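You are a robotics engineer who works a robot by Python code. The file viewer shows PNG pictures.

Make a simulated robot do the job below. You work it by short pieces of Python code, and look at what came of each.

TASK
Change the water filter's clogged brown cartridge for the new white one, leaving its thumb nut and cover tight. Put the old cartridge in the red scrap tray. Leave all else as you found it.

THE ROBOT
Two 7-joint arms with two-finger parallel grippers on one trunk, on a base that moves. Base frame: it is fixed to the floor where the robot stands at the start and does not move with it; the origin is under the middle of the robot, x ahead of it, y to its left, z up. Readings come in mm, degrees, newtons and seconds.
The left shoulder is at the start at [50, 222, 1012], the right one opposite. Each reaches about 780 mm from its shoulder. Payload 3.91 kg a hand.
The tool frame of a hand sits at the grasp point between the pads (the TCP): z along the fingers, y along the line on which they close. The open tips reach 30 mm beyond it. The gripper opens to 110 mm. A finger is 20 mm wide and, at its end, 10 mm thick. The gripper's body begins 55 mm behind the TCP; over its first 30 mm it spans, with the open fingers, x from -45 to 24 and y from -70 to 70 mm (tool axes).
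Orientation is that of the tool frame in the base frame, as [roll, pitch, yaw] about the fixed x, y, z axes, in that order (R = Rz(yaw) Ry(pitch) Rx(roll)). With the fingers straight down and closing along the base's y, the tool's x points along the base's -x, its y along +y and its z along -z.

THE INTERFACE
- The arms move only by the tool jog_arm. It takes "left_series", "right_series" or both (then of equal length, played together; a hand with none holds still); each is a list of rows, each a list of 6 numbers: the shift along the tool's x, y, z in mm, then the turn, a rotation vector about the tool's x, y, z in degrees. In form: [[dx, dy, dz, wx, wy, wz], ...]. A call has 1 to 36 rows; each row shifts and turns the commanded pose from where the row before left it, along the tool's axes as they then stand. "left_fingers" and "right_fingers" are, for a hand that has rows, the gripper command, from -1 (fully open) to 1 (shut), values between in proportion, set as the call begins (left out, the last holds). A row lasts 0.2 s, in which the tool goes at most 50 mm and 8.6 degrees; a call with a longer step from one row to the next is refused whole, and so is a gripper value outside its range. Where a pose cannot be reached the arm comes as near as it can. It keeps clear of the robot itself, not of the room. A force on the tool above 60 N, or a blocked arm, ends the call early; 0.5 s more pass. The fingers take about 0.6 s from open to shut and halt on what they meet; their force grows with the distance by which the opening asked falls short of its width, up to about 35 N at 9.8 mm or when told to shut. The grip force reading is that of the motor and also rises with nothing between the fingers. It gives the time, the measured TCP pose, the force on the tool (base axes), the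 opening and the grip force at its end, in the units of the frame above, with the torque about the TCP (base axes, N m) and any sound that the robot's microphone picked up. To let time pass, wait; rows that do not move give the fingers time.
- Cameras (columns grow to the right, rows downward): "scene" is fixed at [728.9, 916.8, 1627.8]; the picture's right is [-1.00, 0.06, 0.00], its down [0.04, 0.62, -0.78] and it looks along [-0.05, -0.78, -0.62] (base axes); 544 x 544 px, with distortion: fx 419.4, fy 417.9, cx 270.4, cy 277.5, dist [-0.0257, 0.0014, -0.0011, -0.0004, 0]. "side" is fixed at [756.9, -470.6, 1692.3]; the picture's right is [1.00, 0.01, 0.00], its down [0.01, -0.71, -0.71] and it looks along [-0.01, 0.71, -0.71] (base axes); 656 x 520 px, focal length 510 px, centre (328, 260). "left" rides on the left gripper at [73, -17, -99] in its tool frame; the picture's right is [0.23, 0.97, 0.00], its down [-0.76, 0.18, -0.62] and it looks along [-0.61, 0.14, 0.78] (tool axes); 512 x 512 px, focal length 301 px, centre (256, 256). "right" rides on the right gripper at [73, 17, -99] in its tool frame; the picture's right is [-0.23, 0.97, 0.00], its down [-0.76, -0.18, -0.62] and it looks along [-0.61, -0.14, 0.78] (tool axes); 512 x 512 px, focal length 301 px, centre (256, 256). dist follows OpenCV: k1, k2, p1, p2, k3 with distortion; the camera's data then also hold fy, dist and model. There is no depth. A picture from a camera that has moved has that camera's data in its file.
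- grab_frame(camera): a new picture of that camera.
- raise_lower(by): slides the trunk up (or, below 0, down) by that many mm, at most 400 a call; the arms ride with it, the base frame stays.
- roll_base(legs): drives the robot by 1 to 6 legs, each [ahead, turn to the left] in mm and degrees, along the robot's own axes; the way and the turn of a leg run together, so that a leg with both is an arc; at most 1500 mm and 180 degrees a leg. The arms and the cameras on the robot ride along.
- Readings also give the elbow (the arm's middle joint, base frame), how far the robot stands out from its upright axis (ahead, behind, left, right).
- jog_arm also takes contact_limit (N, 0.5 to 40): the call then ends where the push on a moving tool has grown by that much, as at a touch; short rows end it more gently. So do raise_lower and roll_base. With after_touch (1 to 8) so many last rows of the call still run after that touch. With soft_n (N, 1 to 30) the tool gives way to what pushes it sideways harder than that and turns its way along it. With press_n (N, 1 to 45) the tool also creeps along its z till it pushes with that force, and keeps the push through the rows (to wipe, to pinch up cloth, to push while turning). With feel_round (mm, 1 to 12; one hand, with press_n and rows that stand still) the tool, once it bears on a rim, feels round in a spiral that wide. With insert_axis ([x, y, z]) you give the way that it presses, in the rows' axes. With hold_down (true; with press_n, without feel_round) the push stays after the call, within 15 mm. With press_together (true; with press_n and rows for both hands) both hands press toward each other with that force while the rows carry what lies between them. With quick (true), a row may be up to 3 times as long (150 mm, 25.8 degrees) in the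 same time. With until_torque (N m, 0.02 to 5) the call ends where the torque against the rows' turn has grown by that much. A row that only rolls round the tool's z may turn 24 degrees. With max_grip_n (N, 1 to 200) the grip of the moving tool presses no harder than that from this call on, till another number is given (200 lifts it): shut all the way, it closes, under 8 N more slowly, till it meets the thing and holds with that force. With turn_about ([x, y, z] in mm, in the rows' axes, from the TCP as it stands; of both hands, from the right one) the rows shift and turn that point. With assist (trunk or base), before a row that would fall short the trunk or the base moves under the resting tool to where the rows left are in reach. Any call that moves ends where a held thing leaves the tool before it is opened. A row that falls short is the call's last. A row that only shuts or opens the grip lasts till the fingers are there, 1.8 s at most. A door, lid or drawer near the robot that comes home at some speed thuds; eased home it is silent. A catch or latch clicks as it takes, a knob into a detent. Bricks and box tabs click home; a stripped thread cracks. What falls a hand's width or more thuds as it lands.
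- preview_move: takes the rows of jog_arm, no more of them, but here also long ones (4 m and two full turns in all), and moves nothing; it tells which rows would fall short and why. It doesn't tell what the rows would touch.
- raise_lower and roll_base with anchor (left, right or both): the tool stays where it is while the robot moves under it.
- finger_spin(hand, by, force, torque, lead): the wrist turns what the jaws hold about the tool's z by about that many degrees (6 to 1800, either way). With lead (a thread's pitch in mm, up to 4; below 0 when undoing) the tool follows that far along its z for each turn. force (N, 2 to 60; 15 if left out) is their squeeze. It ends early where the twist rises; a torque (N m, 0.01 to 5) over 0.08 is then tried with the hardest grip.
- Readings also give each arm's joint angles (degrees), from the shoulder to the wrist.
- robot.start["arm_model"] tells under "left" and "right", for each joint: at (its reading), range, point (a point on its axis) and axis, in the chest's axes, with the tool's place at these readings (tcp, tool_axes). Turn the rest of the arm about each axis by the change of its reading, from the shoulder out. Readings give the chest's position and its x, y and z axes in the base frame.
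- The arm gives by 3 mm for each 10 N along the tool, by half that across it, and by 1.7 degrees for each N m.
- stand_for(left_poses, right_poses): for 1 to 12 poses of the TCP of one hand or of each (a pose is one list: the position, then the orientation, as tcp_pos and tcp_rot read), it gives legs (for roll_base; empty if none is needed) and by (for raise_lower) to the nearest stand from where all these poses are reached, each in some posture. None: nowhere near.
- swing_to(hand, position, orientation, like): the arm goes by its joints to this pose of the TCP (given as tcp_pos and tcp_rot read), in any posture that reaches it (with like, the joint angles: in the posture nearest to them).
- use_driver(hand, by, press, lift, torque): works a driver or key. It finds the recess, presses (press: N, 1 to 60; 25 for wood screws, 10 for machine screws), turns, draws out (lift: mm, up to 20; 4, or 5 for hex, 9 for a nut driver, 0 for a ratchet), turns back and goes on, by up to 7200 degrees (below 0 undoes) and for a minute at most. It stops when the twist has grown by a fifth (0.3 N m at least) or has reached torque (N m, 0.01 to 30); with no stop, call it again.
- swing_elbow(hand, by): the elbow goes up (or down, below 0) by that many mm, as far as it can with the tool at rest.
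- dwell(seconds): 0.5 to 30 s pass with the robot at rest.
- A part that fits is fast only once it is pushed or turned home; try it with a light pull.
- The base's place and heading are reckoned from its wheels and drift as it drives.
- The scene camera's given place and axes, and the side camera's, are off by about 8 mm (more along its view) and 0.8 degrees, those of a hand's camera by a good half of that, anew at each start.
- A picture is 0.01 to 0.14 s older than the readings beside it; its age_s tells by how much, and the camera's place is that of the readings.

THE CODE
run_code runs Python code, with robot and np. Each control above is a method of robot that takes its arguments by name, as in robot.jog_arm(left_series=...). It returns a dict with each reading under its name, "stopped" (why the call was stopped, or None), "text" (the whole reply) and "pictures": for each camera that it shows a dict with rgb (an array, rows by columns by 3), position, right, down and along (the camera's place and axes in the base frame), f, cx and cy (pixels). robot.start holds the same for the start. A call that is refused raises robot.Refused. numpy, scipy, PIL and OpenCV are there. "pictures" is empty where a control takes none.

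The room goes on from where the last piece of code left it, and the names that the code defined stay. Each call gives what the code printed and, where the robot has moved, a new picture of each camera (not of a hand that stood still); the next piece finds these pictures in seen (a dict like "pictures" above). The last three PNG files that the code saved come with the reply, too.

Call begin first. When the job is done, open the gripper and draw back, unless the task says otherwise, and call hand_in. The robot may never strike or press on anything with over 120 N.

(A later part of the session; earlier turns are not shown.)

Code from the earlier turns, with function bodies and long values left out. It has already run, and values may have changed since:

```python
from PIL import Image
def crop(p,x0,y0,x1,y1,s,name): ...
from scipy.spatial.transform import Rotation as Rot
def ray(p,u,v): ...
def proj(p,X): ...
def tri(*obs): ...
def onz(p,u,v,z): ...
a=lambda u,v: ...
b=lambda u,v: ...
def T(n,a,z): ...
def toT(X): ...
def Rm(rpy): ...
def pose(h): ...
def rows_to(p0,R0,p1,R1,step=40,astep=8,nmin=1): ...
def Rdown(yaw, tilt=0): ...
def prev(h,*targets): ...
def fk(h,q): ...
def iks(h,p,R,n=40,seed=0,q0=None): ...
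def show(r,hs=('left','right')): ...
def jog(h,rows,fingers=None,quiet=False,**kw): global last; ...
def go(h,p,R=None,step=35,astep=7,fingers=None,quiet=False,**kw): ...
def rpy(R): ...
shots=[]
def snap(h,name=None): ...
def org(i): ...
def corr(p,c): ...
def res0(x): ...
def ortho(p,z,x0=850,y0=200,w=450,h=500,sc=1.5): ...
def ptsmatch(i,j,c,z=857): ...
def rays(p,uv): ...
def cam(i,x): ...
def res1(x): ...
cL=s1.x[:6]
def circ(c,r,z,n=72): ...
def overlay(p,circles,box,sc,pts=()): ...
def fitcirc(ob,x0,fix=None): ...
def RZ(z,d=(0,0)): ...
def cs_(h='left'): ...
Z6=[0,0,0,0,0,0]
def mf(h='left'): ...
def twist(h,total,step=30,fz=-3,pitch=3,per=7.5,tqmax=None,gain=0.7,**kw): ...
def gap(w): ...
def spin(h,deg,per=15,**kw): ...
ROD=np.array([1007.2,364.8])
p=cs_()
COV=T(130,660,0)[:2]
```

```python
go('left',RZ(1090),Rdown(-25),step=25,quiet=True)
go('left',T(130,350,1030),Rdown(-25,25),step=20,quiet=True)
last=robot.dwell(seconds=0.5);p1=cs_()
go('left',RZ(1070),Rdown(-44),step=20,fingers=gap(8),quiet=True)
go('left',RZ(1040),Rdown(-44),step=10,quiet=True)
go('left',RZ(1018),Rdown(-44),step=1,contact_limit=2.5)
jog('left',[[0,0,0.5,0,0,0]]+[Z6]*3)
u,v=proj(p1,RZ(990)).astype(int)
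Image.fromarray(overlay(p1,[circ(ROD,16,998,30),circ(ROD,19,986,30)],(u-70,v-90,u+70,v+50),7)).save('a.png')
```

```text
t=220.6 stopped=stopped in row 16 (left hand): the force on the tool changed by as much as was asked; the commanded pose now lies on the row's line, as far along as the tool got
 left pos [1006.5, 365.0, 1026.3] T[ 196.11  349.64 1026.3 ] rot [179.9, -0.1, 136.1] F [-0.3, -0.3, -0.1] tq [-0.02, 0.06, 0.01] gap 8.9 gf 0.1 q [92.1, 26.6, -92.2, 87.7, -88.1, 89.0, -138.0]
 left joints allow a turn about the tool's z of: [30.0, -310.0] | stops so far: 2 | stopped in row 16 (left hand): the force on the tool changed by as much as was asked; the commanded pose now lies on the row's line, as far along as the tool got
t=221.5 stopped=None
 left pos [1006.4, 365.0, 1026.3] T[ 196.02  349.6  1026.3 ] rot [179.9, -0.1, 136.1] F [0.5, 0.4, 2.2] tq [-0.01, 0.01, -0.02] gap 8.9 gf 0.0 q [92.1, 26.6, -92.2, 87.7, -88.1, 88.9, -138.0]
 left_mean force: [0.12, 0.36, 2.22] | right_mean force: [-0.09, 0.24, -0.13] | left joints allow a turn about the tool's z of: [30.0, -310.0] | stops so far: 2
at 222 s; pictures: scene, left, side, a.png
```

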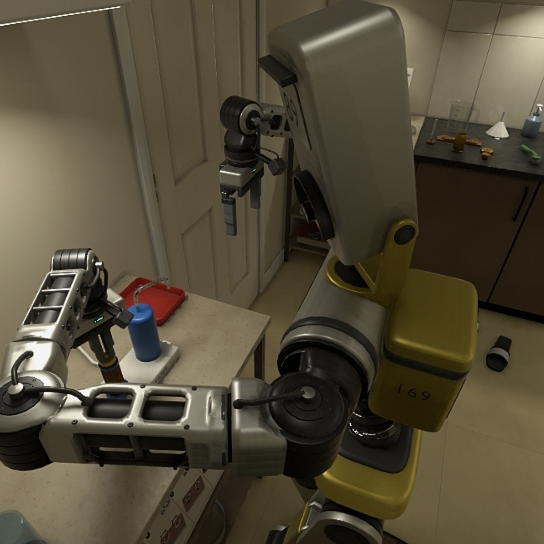

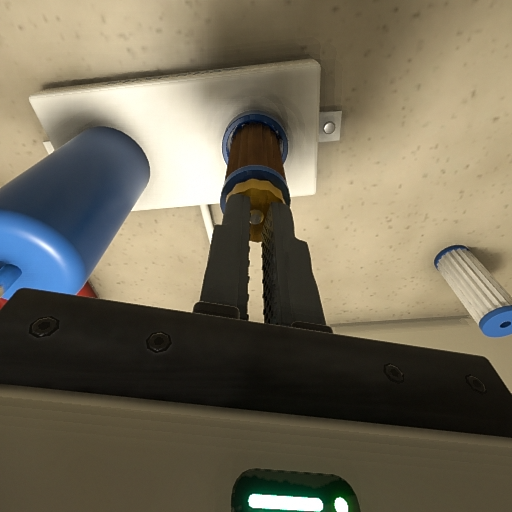

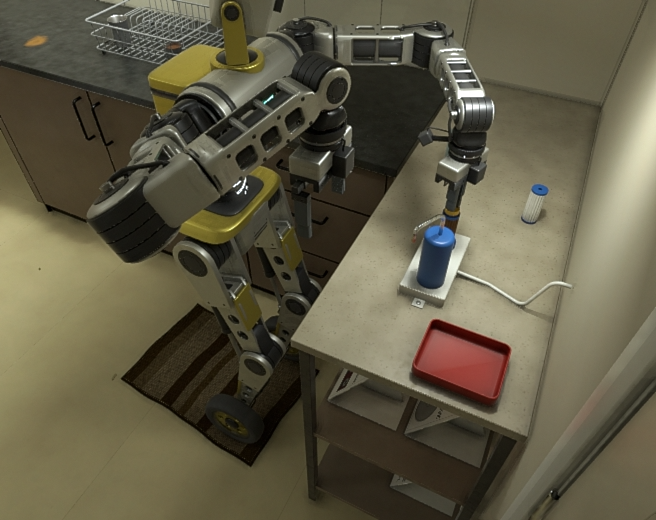

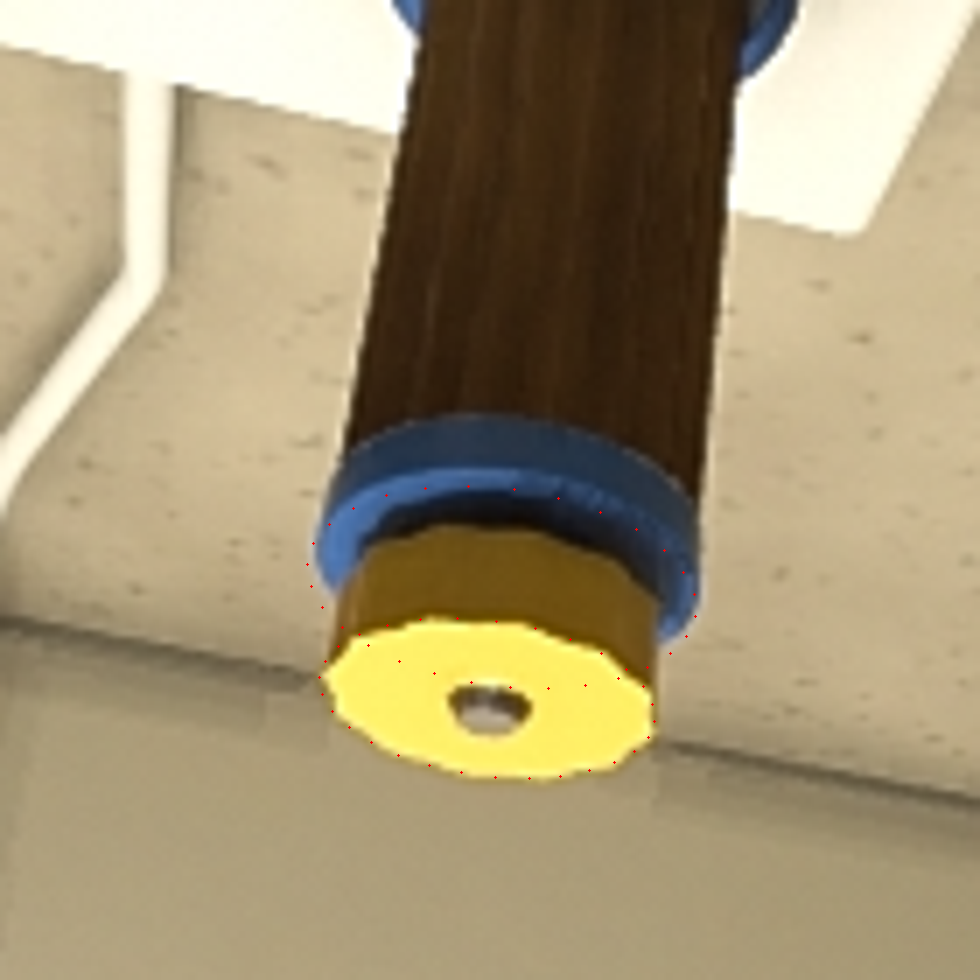

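```python
jog('left',[[0,0,-3,0,0,0]]*2,quiet=True)
jog('left',[Z6]*4,fingers=gap(55),quiet=True)
go('left',RZ(1015.5),Rdown(-44),step=4,contact_limit=4)
p=cs_()
Image.fromarray(overlay(p,[circ(ROD,16,998)],(156,130,356,330),5,[p['tcp']+p['R']@[0,0,p['tcp'][2]-998]])).save('a.png')
jog('left',[Z6]*6,fingers=1)
for k in range(3):
    jog('left',[[0,0,-0.01,0,0,-4]]*3+[Z6]*2)
```

```text
t=225.0 stopped=None
 left pos [1007.3, 363.8, 1015.3] T[ 197.34  348.89 1015.3 ] rot [-179.8, 0.1, 135.5] F [-1.1, -0.5, -0.4] tq [0.03, -0.02, 0.0] gap 55.1 gf 0.0 q [90.8, 26.7, -92.6, 87.8, -89.1, 87.5, -138.6]
 left joints allow a turn about the tool's z of: [30.0, -310.0] | stops so far: 2
t=226.8 stopped=None
 left pos [1007.3, 363.7, 1015.4] T[ 197.38  348.8  1015.4 ] rot [-179.9, 0.2, 135.4] F [0.2, 0.1, -0.6] tq [0.08, 0.02, -0.04] gap 28.9 gf 35.2 q [90.8, 26.7, -92.6, 87.8, -89.1, 87.5, -138.7]
 left_mean force: [-0.02, -0.3, -0.19] | right_mean force: [-0.14, -0.06, 0.01] | left joints allow a turn about the tool's z of: [30.0, -310.0] | stops so far: 2
t=227.9 stopped=None
 left pos [1007.2, 363.7, 1015.4] T[ 197.29  348.76 1015.4 ] rot [-179.7, 0.2, 147.5] F [-0.8, -0.8, -0.3] tq [0.01, 0.0, -0.1] gap 29.0 gf 35.0 q [90.7, 26.8, -92.5, 87.9, -89.2, 87.5, -126.5]
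 left_mean force: [0.23, 0.31, -0.12] | right_mean force: [0.43, -0.3, 0.23] | left joints allow a turn about the tool's z of: [40.0, -300.0] | stops so far: 2
t=229.0 stopped=None
 left pos [1007.2, 363.7, 1015.5] T[ 197.29  348.76 1015.5 ] rot [-179.7, 0.3, 159.4] F [0.5, -2.8, 0.0] tq [-0.02, -0.03, -0.06] gap 29.0 gf 34.7 q [90.7, 26.9, -92.4, 88.1, -89.4, 87.5, -114.6]
 left_mean force: [0.01, -2.89, -0.17] | right_mean force: [-0.44, -0.22, -0.32] | left joints allow a turn about the tool's z of: [50.0, -280.0] | stops so far: 2
t=230.1 stopped=None
 left pos [1007.1, 363.7, 1015.5] T[ 197.2   348.71 1015.5 ] rot [-179.8, 0.3, 171.6] F [-0.2, -2.2, -0.8] tq [-0.03, 0.02, 0.0] gap 29.0 gf 35.0 q [90.6, 26.9, -92.3, 88.2, -89.6, 87.5, -102.3]
 left_mean force: [-0.2, -3.36, -0.05] | right_mean force: [0.24, -0.06, -0.41] | left joints allow a turn about the tool's z of: [70.0, -270.0] | stops so far: 2
at 230 s; pictures: scene, left, side, a.png
```

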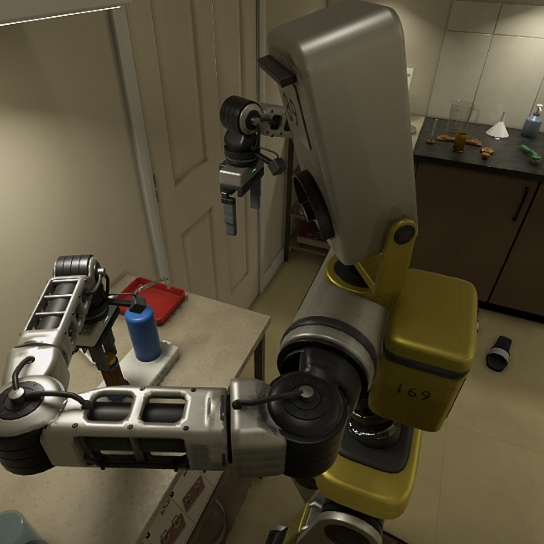

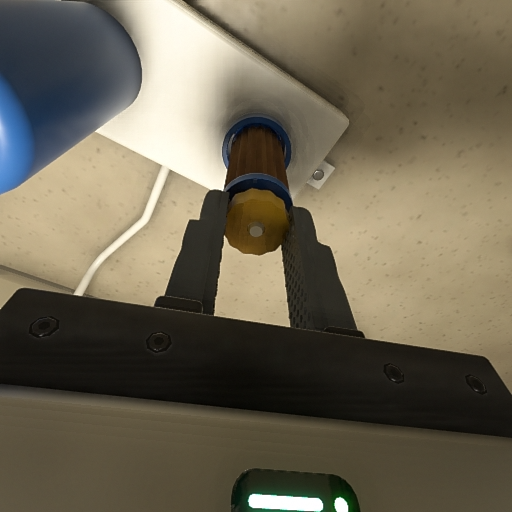

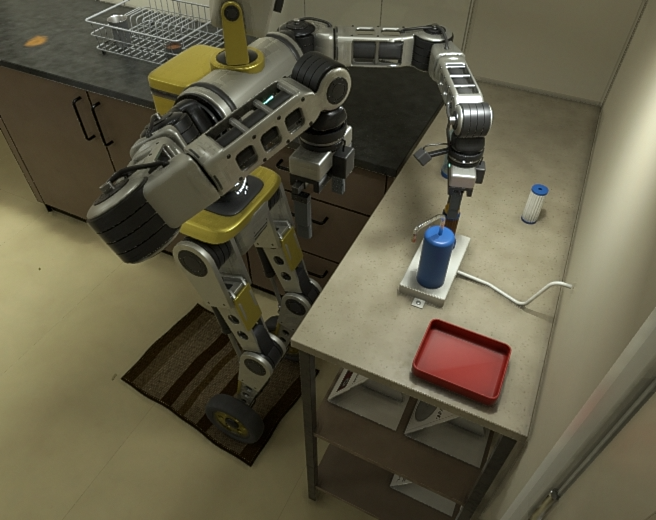

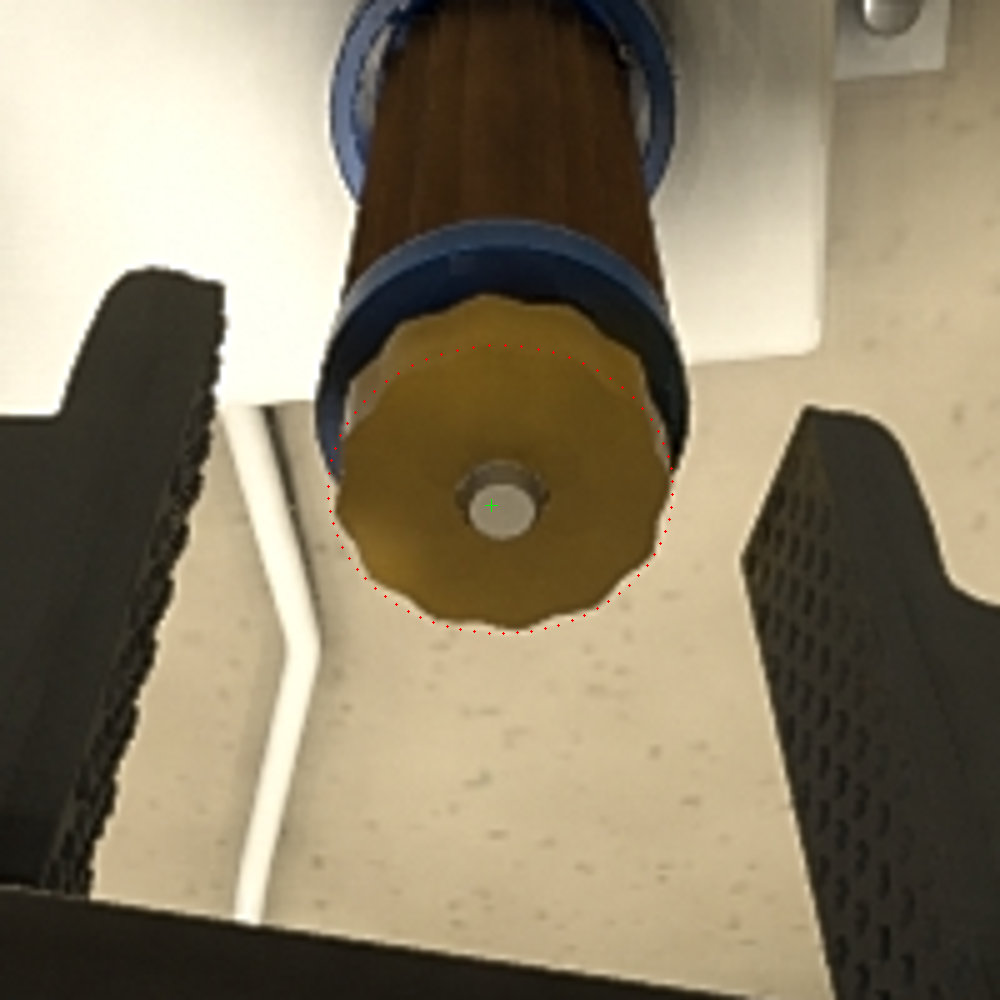

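```python
nut_ref=p
twist('left',-240,step=40,fz=-4,pitch=1.5,per=10)
```

```text
[1007.2, 363.6, 1015.6] [-179.6, -0.1, -148.4] F [-0.99  0.01 -1.15] tq [-0.1, -0.18, 0.03] q7 -62.3 29.0 []
[1007.2, 363.5, 1015.8] [-179.7, -0.1, -108.4] F [-1.83  0.34 -1.86] tq [0.04, -0.29, 0.05] q7 -22.4 29.0 []
[1007.6, 363.9, 1016.0] [-179.8, 0.0, -68.4] F [-1.08 -0.44 -4.13] tq [0.2, -0.04, 0.02] q7 17.8 28.9 []
[1007.7, 363.9, 1016.2] [-179.9, 0.0, -28.2] F [-0.97 -0.84 -4.2 ] tq [0.16, -0.04, -0.01] q7 57.8 28.9 []
[1007.8, 363.9, 1016.3] [-179.9, 0.1, 11.4] F [-1.16  0.34 -4.32] tq [-0.1, -0.01, 0.02] q7 97.4 28.9 []
[1007.8, 364.1, 1016.5] [180.0, 0.1, 51.6] F [-0.54  0.28 -1.38] tq [-0.17, -0.11, 0.01] q7 137.4 28.9 []
at 240 s; pictures: scene, left, side
```

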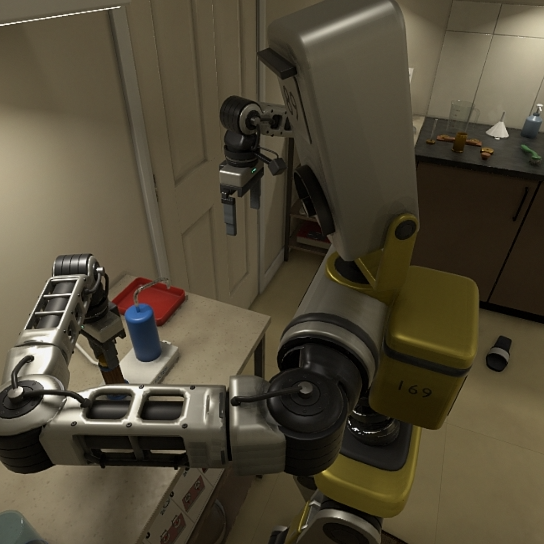

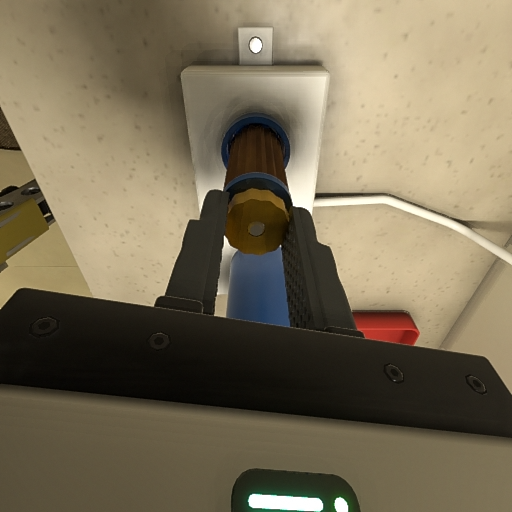

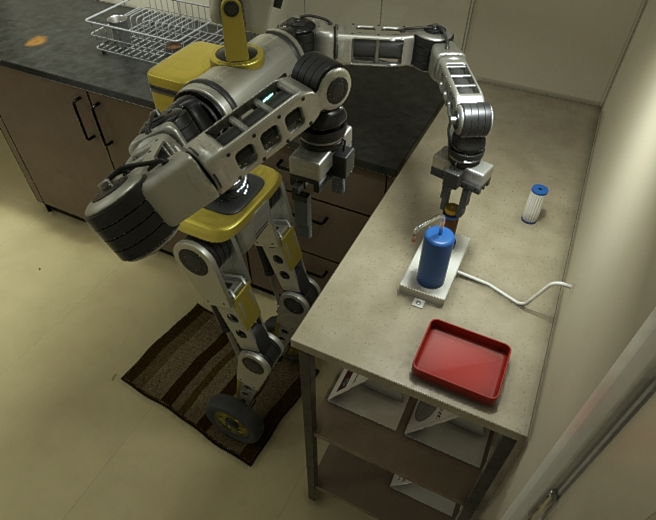

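```python
def engaged(h='left',need=-3,maxup=3.5):
    up=0
    while mf(h)[2]>need and up<maxup:
        jog(h,[[0,0,-0.7,0,0,0]]+[Z6]*3,quiet=True);up+=0.7
    return mf(h)[2]<=need
nut_deg=276
def nut_stroke():
    global nut_deg
    if not engaged(): print('FREE',pose('left')[0]);return False
    jog('left',[[0,0,0.8,0,0,0]],quiet=True)
    jog('left',[Z6]*3,fingers=gap(50),quiet=True)
    yaw=(last['left_tcp_rot'][2]-180+60)%360-60
    spin('left',yaw+40,per=20,quiet=True)
    go('left',RZ(1015.5+1.5*nut_deg/360,(0.2,-0.4)),Rdown(-40),quiet=True)
    jog('left',[Z6]*5,fingers=1,quiet=True);print('grip',last['left_tcp_pos'],last['left_finger_gap'],mf(),nut_deg)
    z0=pose('left')[0][2]
    for k in range(6):
        twist('left',-45,step=45,fz=-4,pitch=1.5,per=11.25);nut_deg+=45
        if last['stopped']:return False
        if pose('left')[0][2]>z0+3.5 and mf()[2]>-1.5: print('FREE?');return False
    return True
for i in range(2):
    if not nut_stroke():break
```

```text
grip [1007.3, 364.4, 1016.4] 28.6 [-1.91 -0.01  0.1 ] 276
[1008.2, 363.2, 1017.6] [-179.9, -0.2, -175.1] F [-2.74 -2.59 -2.62] tq [0.0, -0.03, -0.01] q7 -89.2 28.6 []
[1008.3, 362.7, 1017.7] [-179.8, -0.3, -129.7] F [-0.54 -2.65 -1.83] tq [-0.23, -0.13, -0.05] q7 -43.8 28.6 []
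[1007.8, 364.4, 1018.2] [-179.9, -0.2, -84.8] F [-1.3  -3.29 -4.25] tq [0.02, -0.26, -0.01] q7 1.2 28.6 []
[1008.3, 364.6, 1018.4] [179.9, -0.3, -39.7] F [ 2.03 -0.24 -1.83] tq [0.01, -0.28, 0.04] q7 46.2 28.6 []
[1007.9, 364.9, 1016.9] [179.9, -0.1, 5.6] F [ 2.46  1.89 -4.55] tq [-0.05, -0.08, 0.0] q7 91.5 28.6 []
[1007.7, 365.3, 1017.0] [179.9, -0.1, 50.4] F [ 1.18  2.91 -4.31] tq [-0.02, -0.28, -0.02] q7 136.3 28.6 []
grip [1006.9, 364.3, 1018.0] 28.8 [-0.14 -0.12  0.05] 546
[1009.3, 364.4, 1017.9] [180.0, -0.1, -174.5] F [-0.28  2.33 -0.08] tq [-0.01, -0.03, -0.08] q7 -89.0 28.8 []
[1008.2, 365.5, 1018.4] [180.0, -0.1, -129.8] F [-0.82  2.86 -1.37] tq [-0.05, -0.04, -0.03] q7 -44.1 28.8 []
[1008.1, 365.6, 1019.1] [180.0, -0.2, -84.7] F [-2.63  2.79 -3.87] tq [-0.11, -0.1, -0.03] q7 1.2 28.8 []
[1006.8, 365.4, 1019.6] [179.8, 0.0, -39.6] F [-4.53  0.04 -4.32] tq [-0.09, -0.13, -0.05] q7 46.2 28.8 []
[1006.4, 364.6, 1019.8] [180.0, 0.1, 5.1] F [-4.44 -0.16 -4.14] tq [0.01, -0.05, -0.03] q7 91.1 28.8 []
[1007.6, 364.2, 1020.3] [179.9, 0.2, 50.4] F [-1.37 -2.83 -4.82] tq [0.0, -0.11, -0.03] q7 136.3 28.8 []
at 276 s; pictures: scene, left, side
```

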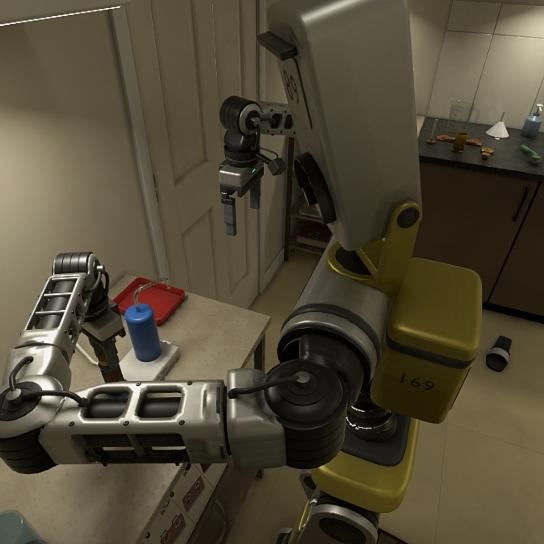

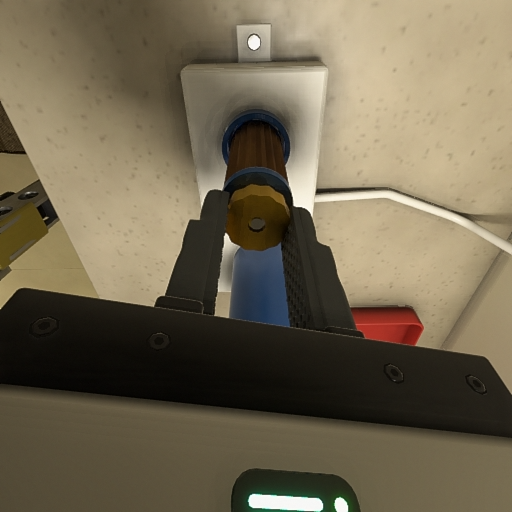

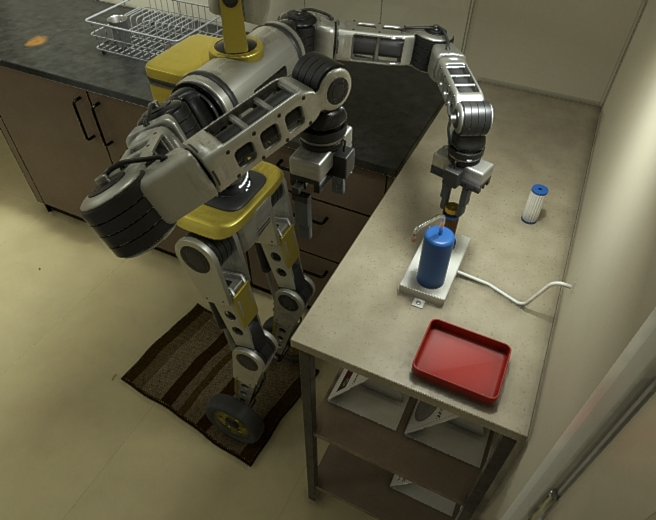

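```python
p=cs_()
Image.fromarray(overlay(p,[circ(ROD,15.7,998+1.5*816/360),circ(ROD,19,984)],(176,140,336,300),6,[p['tcp']+p['R']@[0,0,17.5]])).save('a.png')
```

```text
at 276 s; pictures: a.png
```

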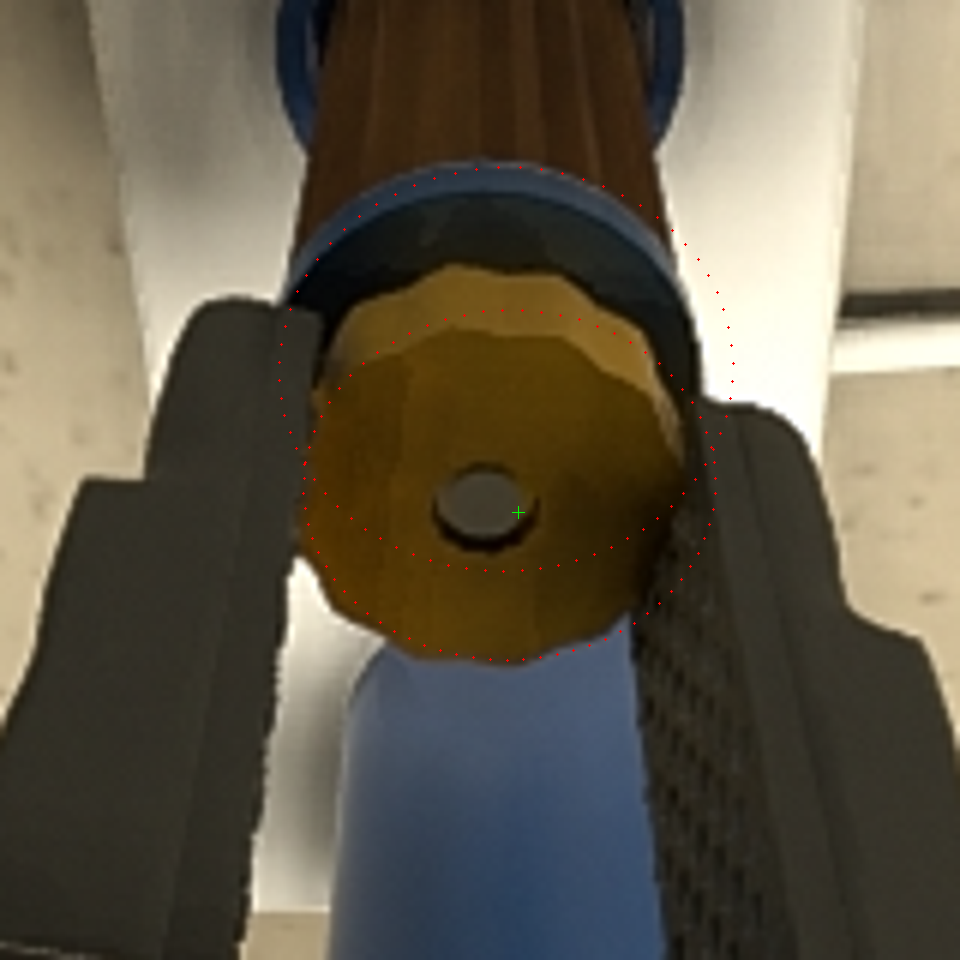

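```python
Ls=[q for q in shots if q['h']=='left']
rel=np.array([q['R'].T@(q['position']-q['tcp']) for q in Ls]);print(rel.mean(0),rel.std(0))
Bs=Rot.from_matrix([q['R'].T@np.array([q['right'],q['down'],q['along']]).T for q in Ls]);Bm=Bs.mean();print(np.degrees((Bm.inv()*Bs).as_rotvec()).std(0))
camT=dict(position=rel.mean(0),right=Bm.as_matrix()[:,0],down=Bm.as_matrix()[:,1],along=Bm.as_matrix()[:,2],f=301.3,cx=256.,cy=256.)
camT=corr(camT,cL)
def toolcam(p): q=dict(camT);q['rgb']=p['rgb'];return q
for i in range(3):
    if not nut_stroke():break
```

```text
[ 73.63 -16.92 -99.44] [1.27 1.09 0.7 ]
[0.1  0.06 0.07]
grip [1008.7, 363.6, 1018.3] 28.7 [1.36 1.43 0.39] 816
[1008.7, 365.0, 1018.7] [180.0, 0.2, -174.9] F [ 2.42  1.47 -0.33] tq [-0.08, 0.0, -0.03] q7 -89.2 28.7 []
[1007.9, 364.8, 1019.1] [179.8, 0.0, -129.8] F [ 0.1   5.2  -2.24] tq [-0.13, -0.09, -0.05] q7 -44.2 28.7 []
[1008.0, 365.7, 1018.1] [180.0, 0.3, -85.0] F [ 0.08  1.96 -2.93] tq [0.14, -0.04, -0.01] q7 0.7 28.7 []
[1006.1, 364.2, 1018.1] [-179.8, 0.2, -39.8] F [-1.74  4.2  -4.  ] tq [-0.01, 0.12, -0.03] q7 45.8 28.7 []
[1005.7, 364.5, 1018.3] [-180.0, 0.1, 4.9] F [-2.33  0.45 -4.82] tq [-0.05, 0.26, 0.0] q7 90.4 28.7 []
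[1006.1, 364.3, 1019.0] [179.9, 0.2, 50.2] F [-3.43 -1.54 -5.84] tq [-0.3, -0.18, -0.01] q7 135.9 28.7 []
grip [1007.6, 364.4, 1019.5] 28.4 [0.72 0.66 0.24] 1086
[1007.7, 364.7, 1019.7] [179.8, 0.2, -174.8] F [2.25 2.12 0.65] tq [-0.05, 0.04, -0.01] q7 -89.0 28.4 []
[1007.4, 364.6, 1018.9] [179.8, 0.3, -129.7] F [ 0.49  2.96 -3.72] tq [-0.04, 0.03, -0.03] q7 -44.0 28.4 []
[1007.0, 364.7, 1019.1] [180.0, 0.3, -84.9] F [ 0.79  2.05 -4.72] tq [0.23, 0.27, 0.02] q7 0.9 28.4 []
[1007.1, 365.7, 1019.7] [-179.9, 0.4, -39.8] F [-1.89  4.5  -3.4 ] tq [-0.01, 0.26, -0.01] q7 45.7 28.4 []
[1007.0, 365.4, 1019.8] [179.9, 0.2, 5.1] F [-2.4   0.45 -5.41] tq [-0.08, 0.21, -0.01] q7 90.5 28.4 []
[1007.4, 364.0, 1020.5] [179.9, 0.0, 50.0] F [-1.09  0.3  -6.1 ] tq [-0.03, -0.01, 0.04] q7 135.9 28.4 []
grip [1006.9, 364.5, 1019.9] 28.9 [-0.43 -0.99  0.22] 1356
[1007.0, 364.7, 1020.1] [179.8, 0.2, -174.9] F [-0.63  0.22 -0.66] tq [-0.04, -0.07, 0.02] q7 -89.0 28.9 []
[1007.3, 364.4, 1023.0] [179.7, 0.2, -130.2] F [-0.37  0.5   0.03] tq [0.02, 0.0, -0.03] q7 -44.5 28.9 []
[1006.6, 363.9, 1023.7] [-180.0, 0.1, -84.7] F [-0.03  0.07 -0.15] tq [-0.02, -0.02, 0.0] q7 1.0 28.9 []
FREE?
at 321 s; pictures: scene, left, side
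```

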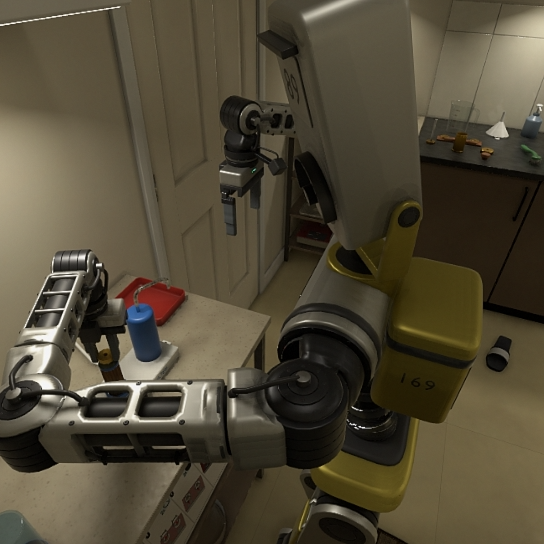

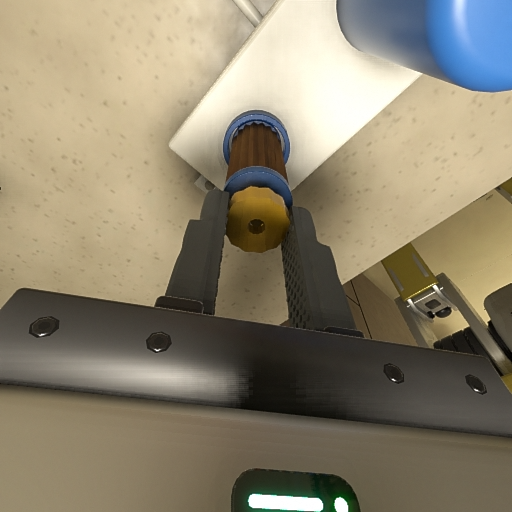

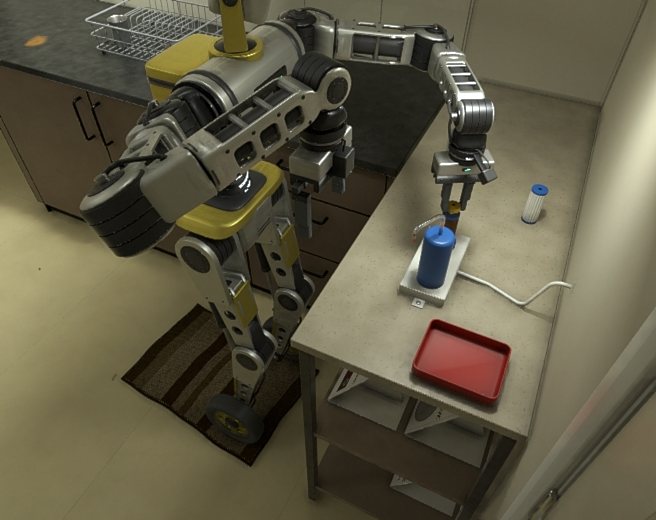

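```python
go('left',RZ(1055),step=3,contact_limit=4)
p=cs_();nut_hold=p
Image.fromarray(overlay(toolcam(p),[circ((0,0),15.7,18.5)],(176,120,336,280),6,[[0,0,18.5]])).save('a.png')
```

```text
t=323.2 stopped=None
 left pos [1009.0, 365.7, 1056.2] T[ 198.08  351.33 1056.2 ] rot [-179.9, 0.1, -84.8] F [-0.2, 0.0, -0.3] tq [0.01, -0.01, -0.01] gap 28.9 gf 35.1 q [88.6, 26.6, -86.1, 87.5, -91.6, 93.3, 0.9]
 left joints allow a turn about the tool's z of: [170.0, -170.0] | stops so far: 2
at 323 s; pictures: scene, left, side, a.png
```

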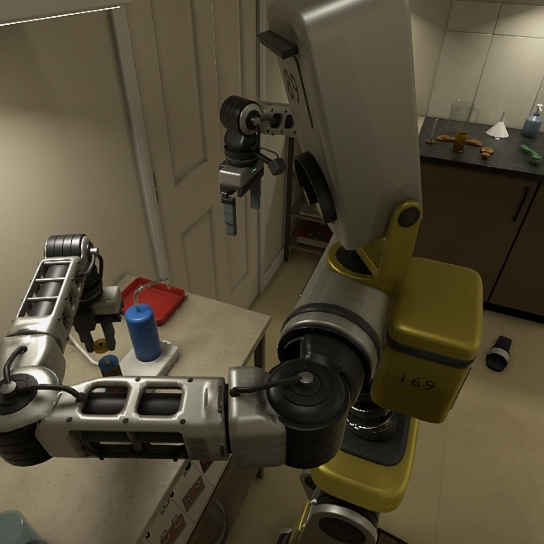

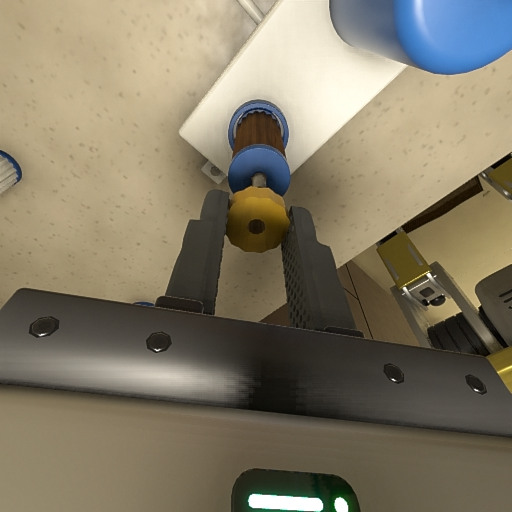

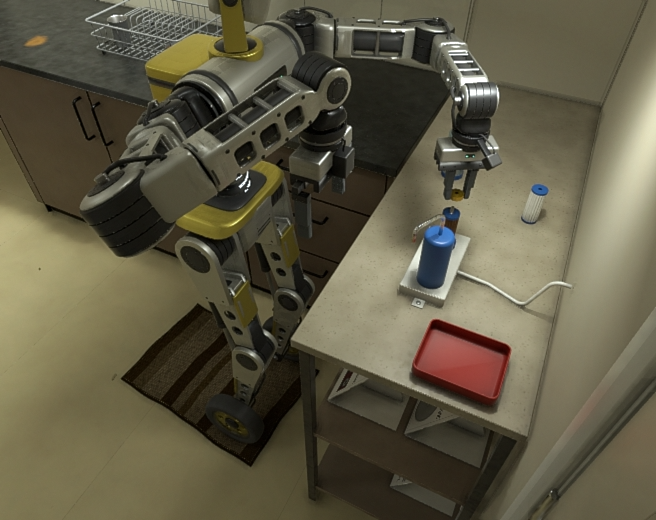

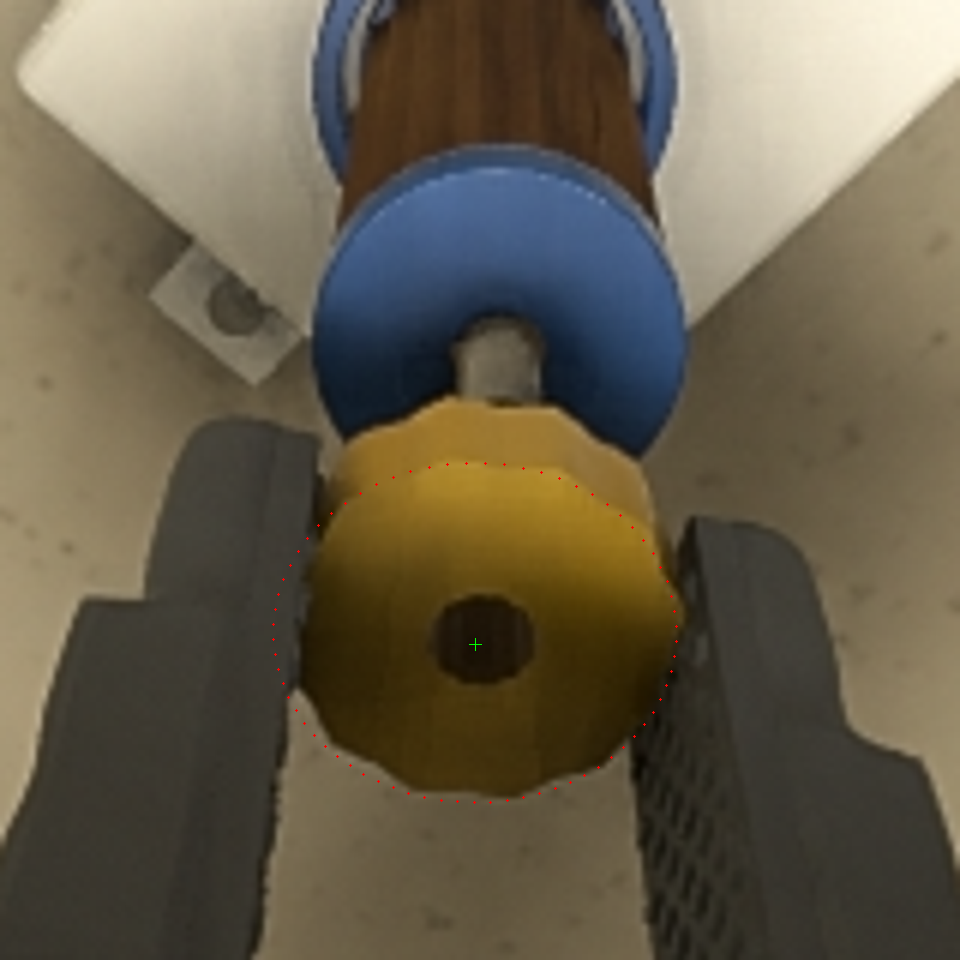

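```python
NUT=T(110,505,0)[:2]
go('left',np.r_[NUT,1070],Rdown(-25),step=25,quiet=True)
go('left',np.r_[NUT,910],Rdown(-25),step=20,quiet=True)
go('left',np.r_[NUT,882],Rdown(-25),step=1.5,contact_limit=2.5)
jog('left',[[0,0,0.6,0,0,0]]+[Z6]*3)
```

```text
t=332.4 stopped=stopped in row 12 (left hand): the force on the tool changed by as much as was asked; the commanded pose now lies on the row's line, as far along as the tool got
 left pos [992.5, 541.9, 893.2] T[108.66 504.05 893.2 ] rot [-179.7, -0.1, 154.8] F [-0.3, -0.6, 0.5] tq [-0.01, 0.0, -0.01] gap 28.9 gf 34.9 q [69.5, 57.8, -91.4, 109.0, -106.6, 76.1, -126.9]
 left joints allow a turn about the tool's z of: [40.0, -300.0] | stops so far: 2 | stopped in row 12 (left hand): the force on the tool changed by as much as was asked; the commanded pose now lies on the row's line, as far along as the tool got
t=333.2 stopped=None
 left pos [992.6, 542.0, 893.2] T[108.71 504.18 893.2 ] rot [-179.7, -0.1, 154.8] F [-0.1, 0.2, 0.4] tq [-0.01, -0.01, 0.01] gap 28.9 gf 34.5 q [69.5, 57.8, -91.4, 109.0, -106.6, 76.1, -126.9]
 left_mean force: [0.09, -0.07, 0.22] | right_mean force: [-0.31, -0.29, -0.05] | left joints allow a turn about the tool's z of: [40.0, -300.0] | stops so far: 2
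at 333 s; pictures: scene, left, side
```

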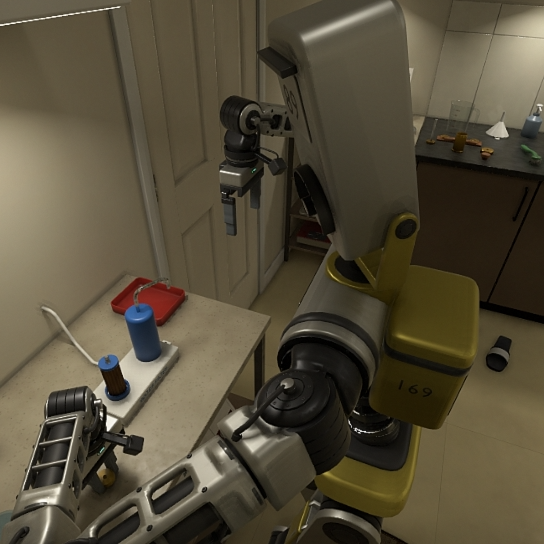

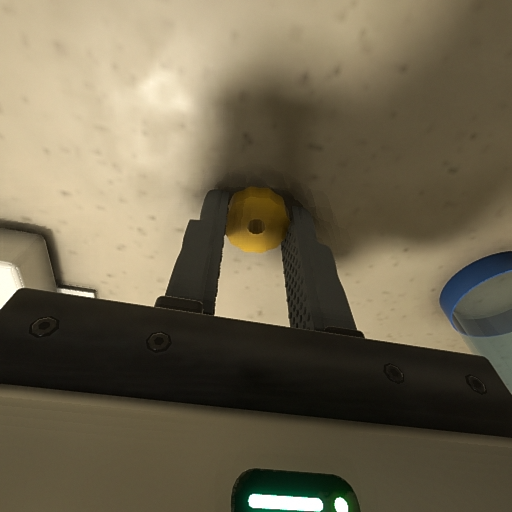

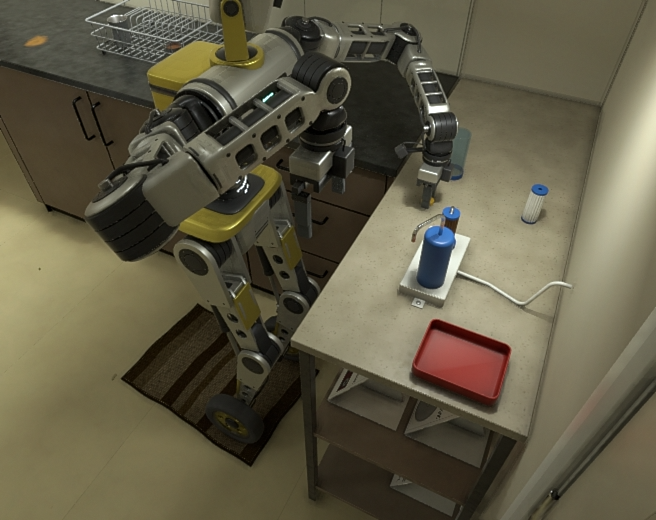

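```python
jog('left',[[0,0,0.8,0,0,0]]+[Z6]*3)
if mf()[2]>0.8:
    nut_pose=pose('left')
    jog('left',[Z6]*4,fingers=gap(50),quiet=True)
    pn=cs_()
    go('left',np.r_[nut_pose[0][:2],960],step=15,quiet=True)
    go('left',np.r_[nut_pose[0][:2],1070],step=25,fingers=gap(70),quiet=True)
    go('left',RZ(1070),Rdown(-25),step=25,quiet=True)
    go('left',RZ(1040),Rdown(-25),step=15,quiet=True)
    p=cs_()
    Image.fromarray(np.concatenate([overlay(toolcam(pn),[circ((0,0),15.7,18.5)],(176,120,336,280),5,[[0,0,18.5]]),overlay(p,[circ(ROD,19,984),circ(ROD,3,999.5,20)],(176,90,336,250),5)],1)).save('a.png')
```

```text
t=334.1 stopped=None
 left pos [992.6, 542.0, 893.1] T[108.71 504.18 893.1 ] rot [-179.8, -0.1, 154.8] F [-0.9, 1.1, 2.3] tq [0.01, 0.01, -0.01] gap 28.9 gf 34.9 q [69.5, 57.8, -91.4, 108.9, -106.7, 76.1, -126.9]
 left_mean force: [0.01, -0.26, 2.24] | right_mean force: [0.34, -0.15, 0.04] | left joints allow a turn about the tool's z of: [40.0, -300.0] | stops so far: 2
at 341 s; pictures: scene, left, side, a.png
```

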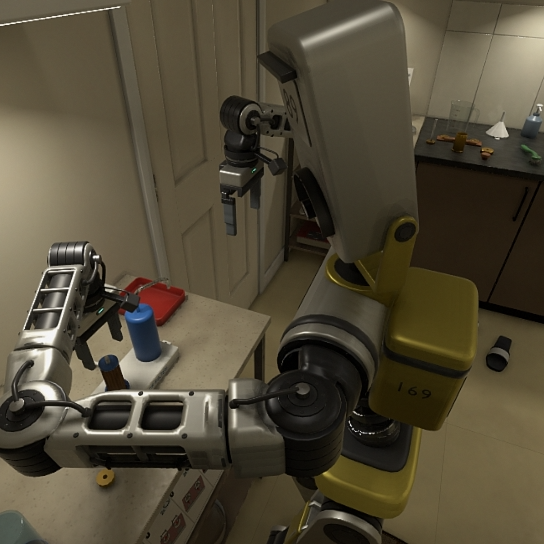

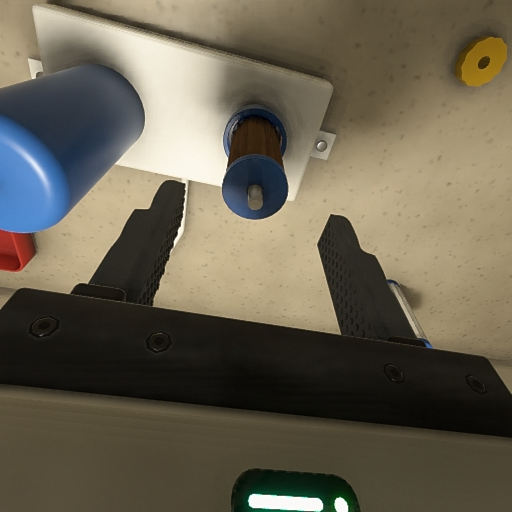

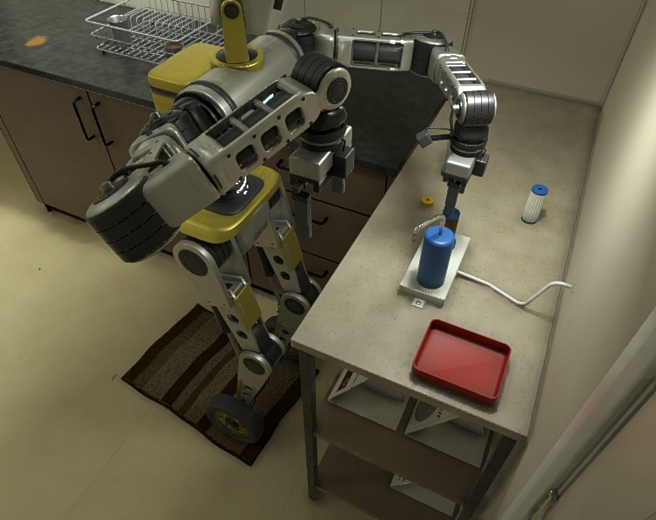

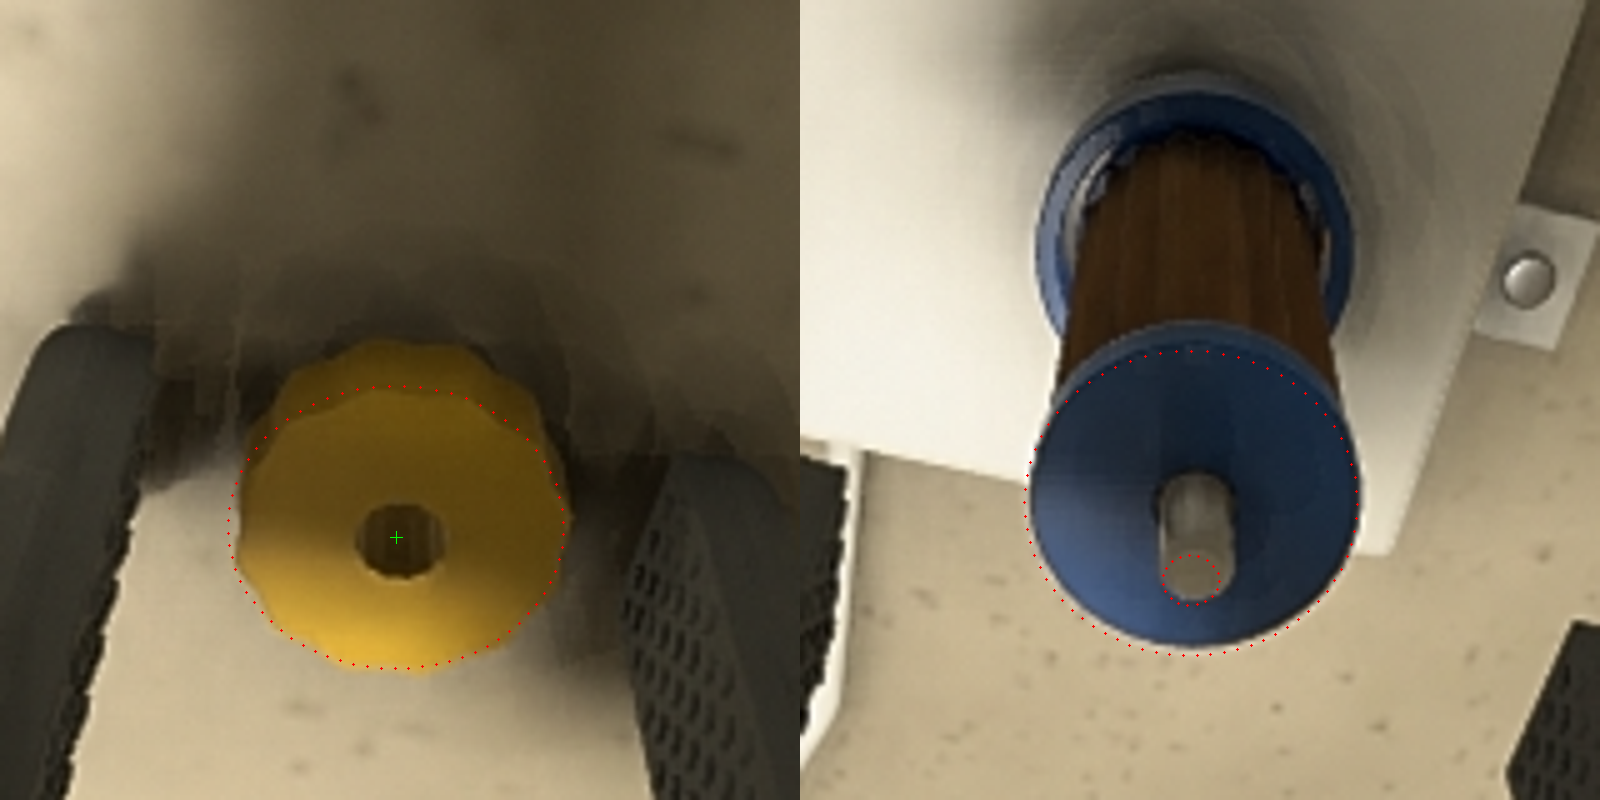

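```python
go('left',RZ(1110),step=25,quiet=True)
go('left',T(230,620,1110),Rdown(-25),step=30,quiet=True)
last=robot.dwell(seconds=0.5);pn1=cs_()
print(prev('right',(T(150,300,1200),Rdown(-25)),(RZ(1150),Rdown(-25)),(RZ(975),Rdown(-25)),(RZ(1200),Rdown(-25)),(T(310,95,1200),Rdown(-25)),(T(310,95,950),Rdown(-25))))
go('right',T(150,300,1200),Rdown(-25),step=30,quiet=True)
go('right',RZ(1150),Rdown(-25),step=25,fingers=gap(70),quiet=True)
go('right',RZ(1050),Rdown(-25),step=15,contact_limit=5)
p=cs_('right');print(last['right_elbow'],toT(last['right_elbow']))
Image.fromarray(overlay(p,[circ(ROD,19,984),circ(ROD,3,999.5,20)],(176,90,336,250),5)).save('a.png')
```

```text
every row is in reach
t=353.0 stopped=None
 right pos [1009.6, 363.8, 1052.8] T[ 199.43  349.86 1052.8 ] rot [179.5, 0.1, 154.6] F [-0.1, 0.2, 0.0] tq [0.01, 0.01, 0.0] gap 69.9 gf 0.0 q [97.6, -8.8, -97.6, 56.0, -78.8, 86.5, -115.6]
 right joints allow a turn about the tool's z of: [300.0, -50.0] | stops so far: 2
[772.3, 195.1, 1256.2] [  55.66   96.68 1256.2 ]
at 353 s; pictures: scene, right, left, side, a.png
```

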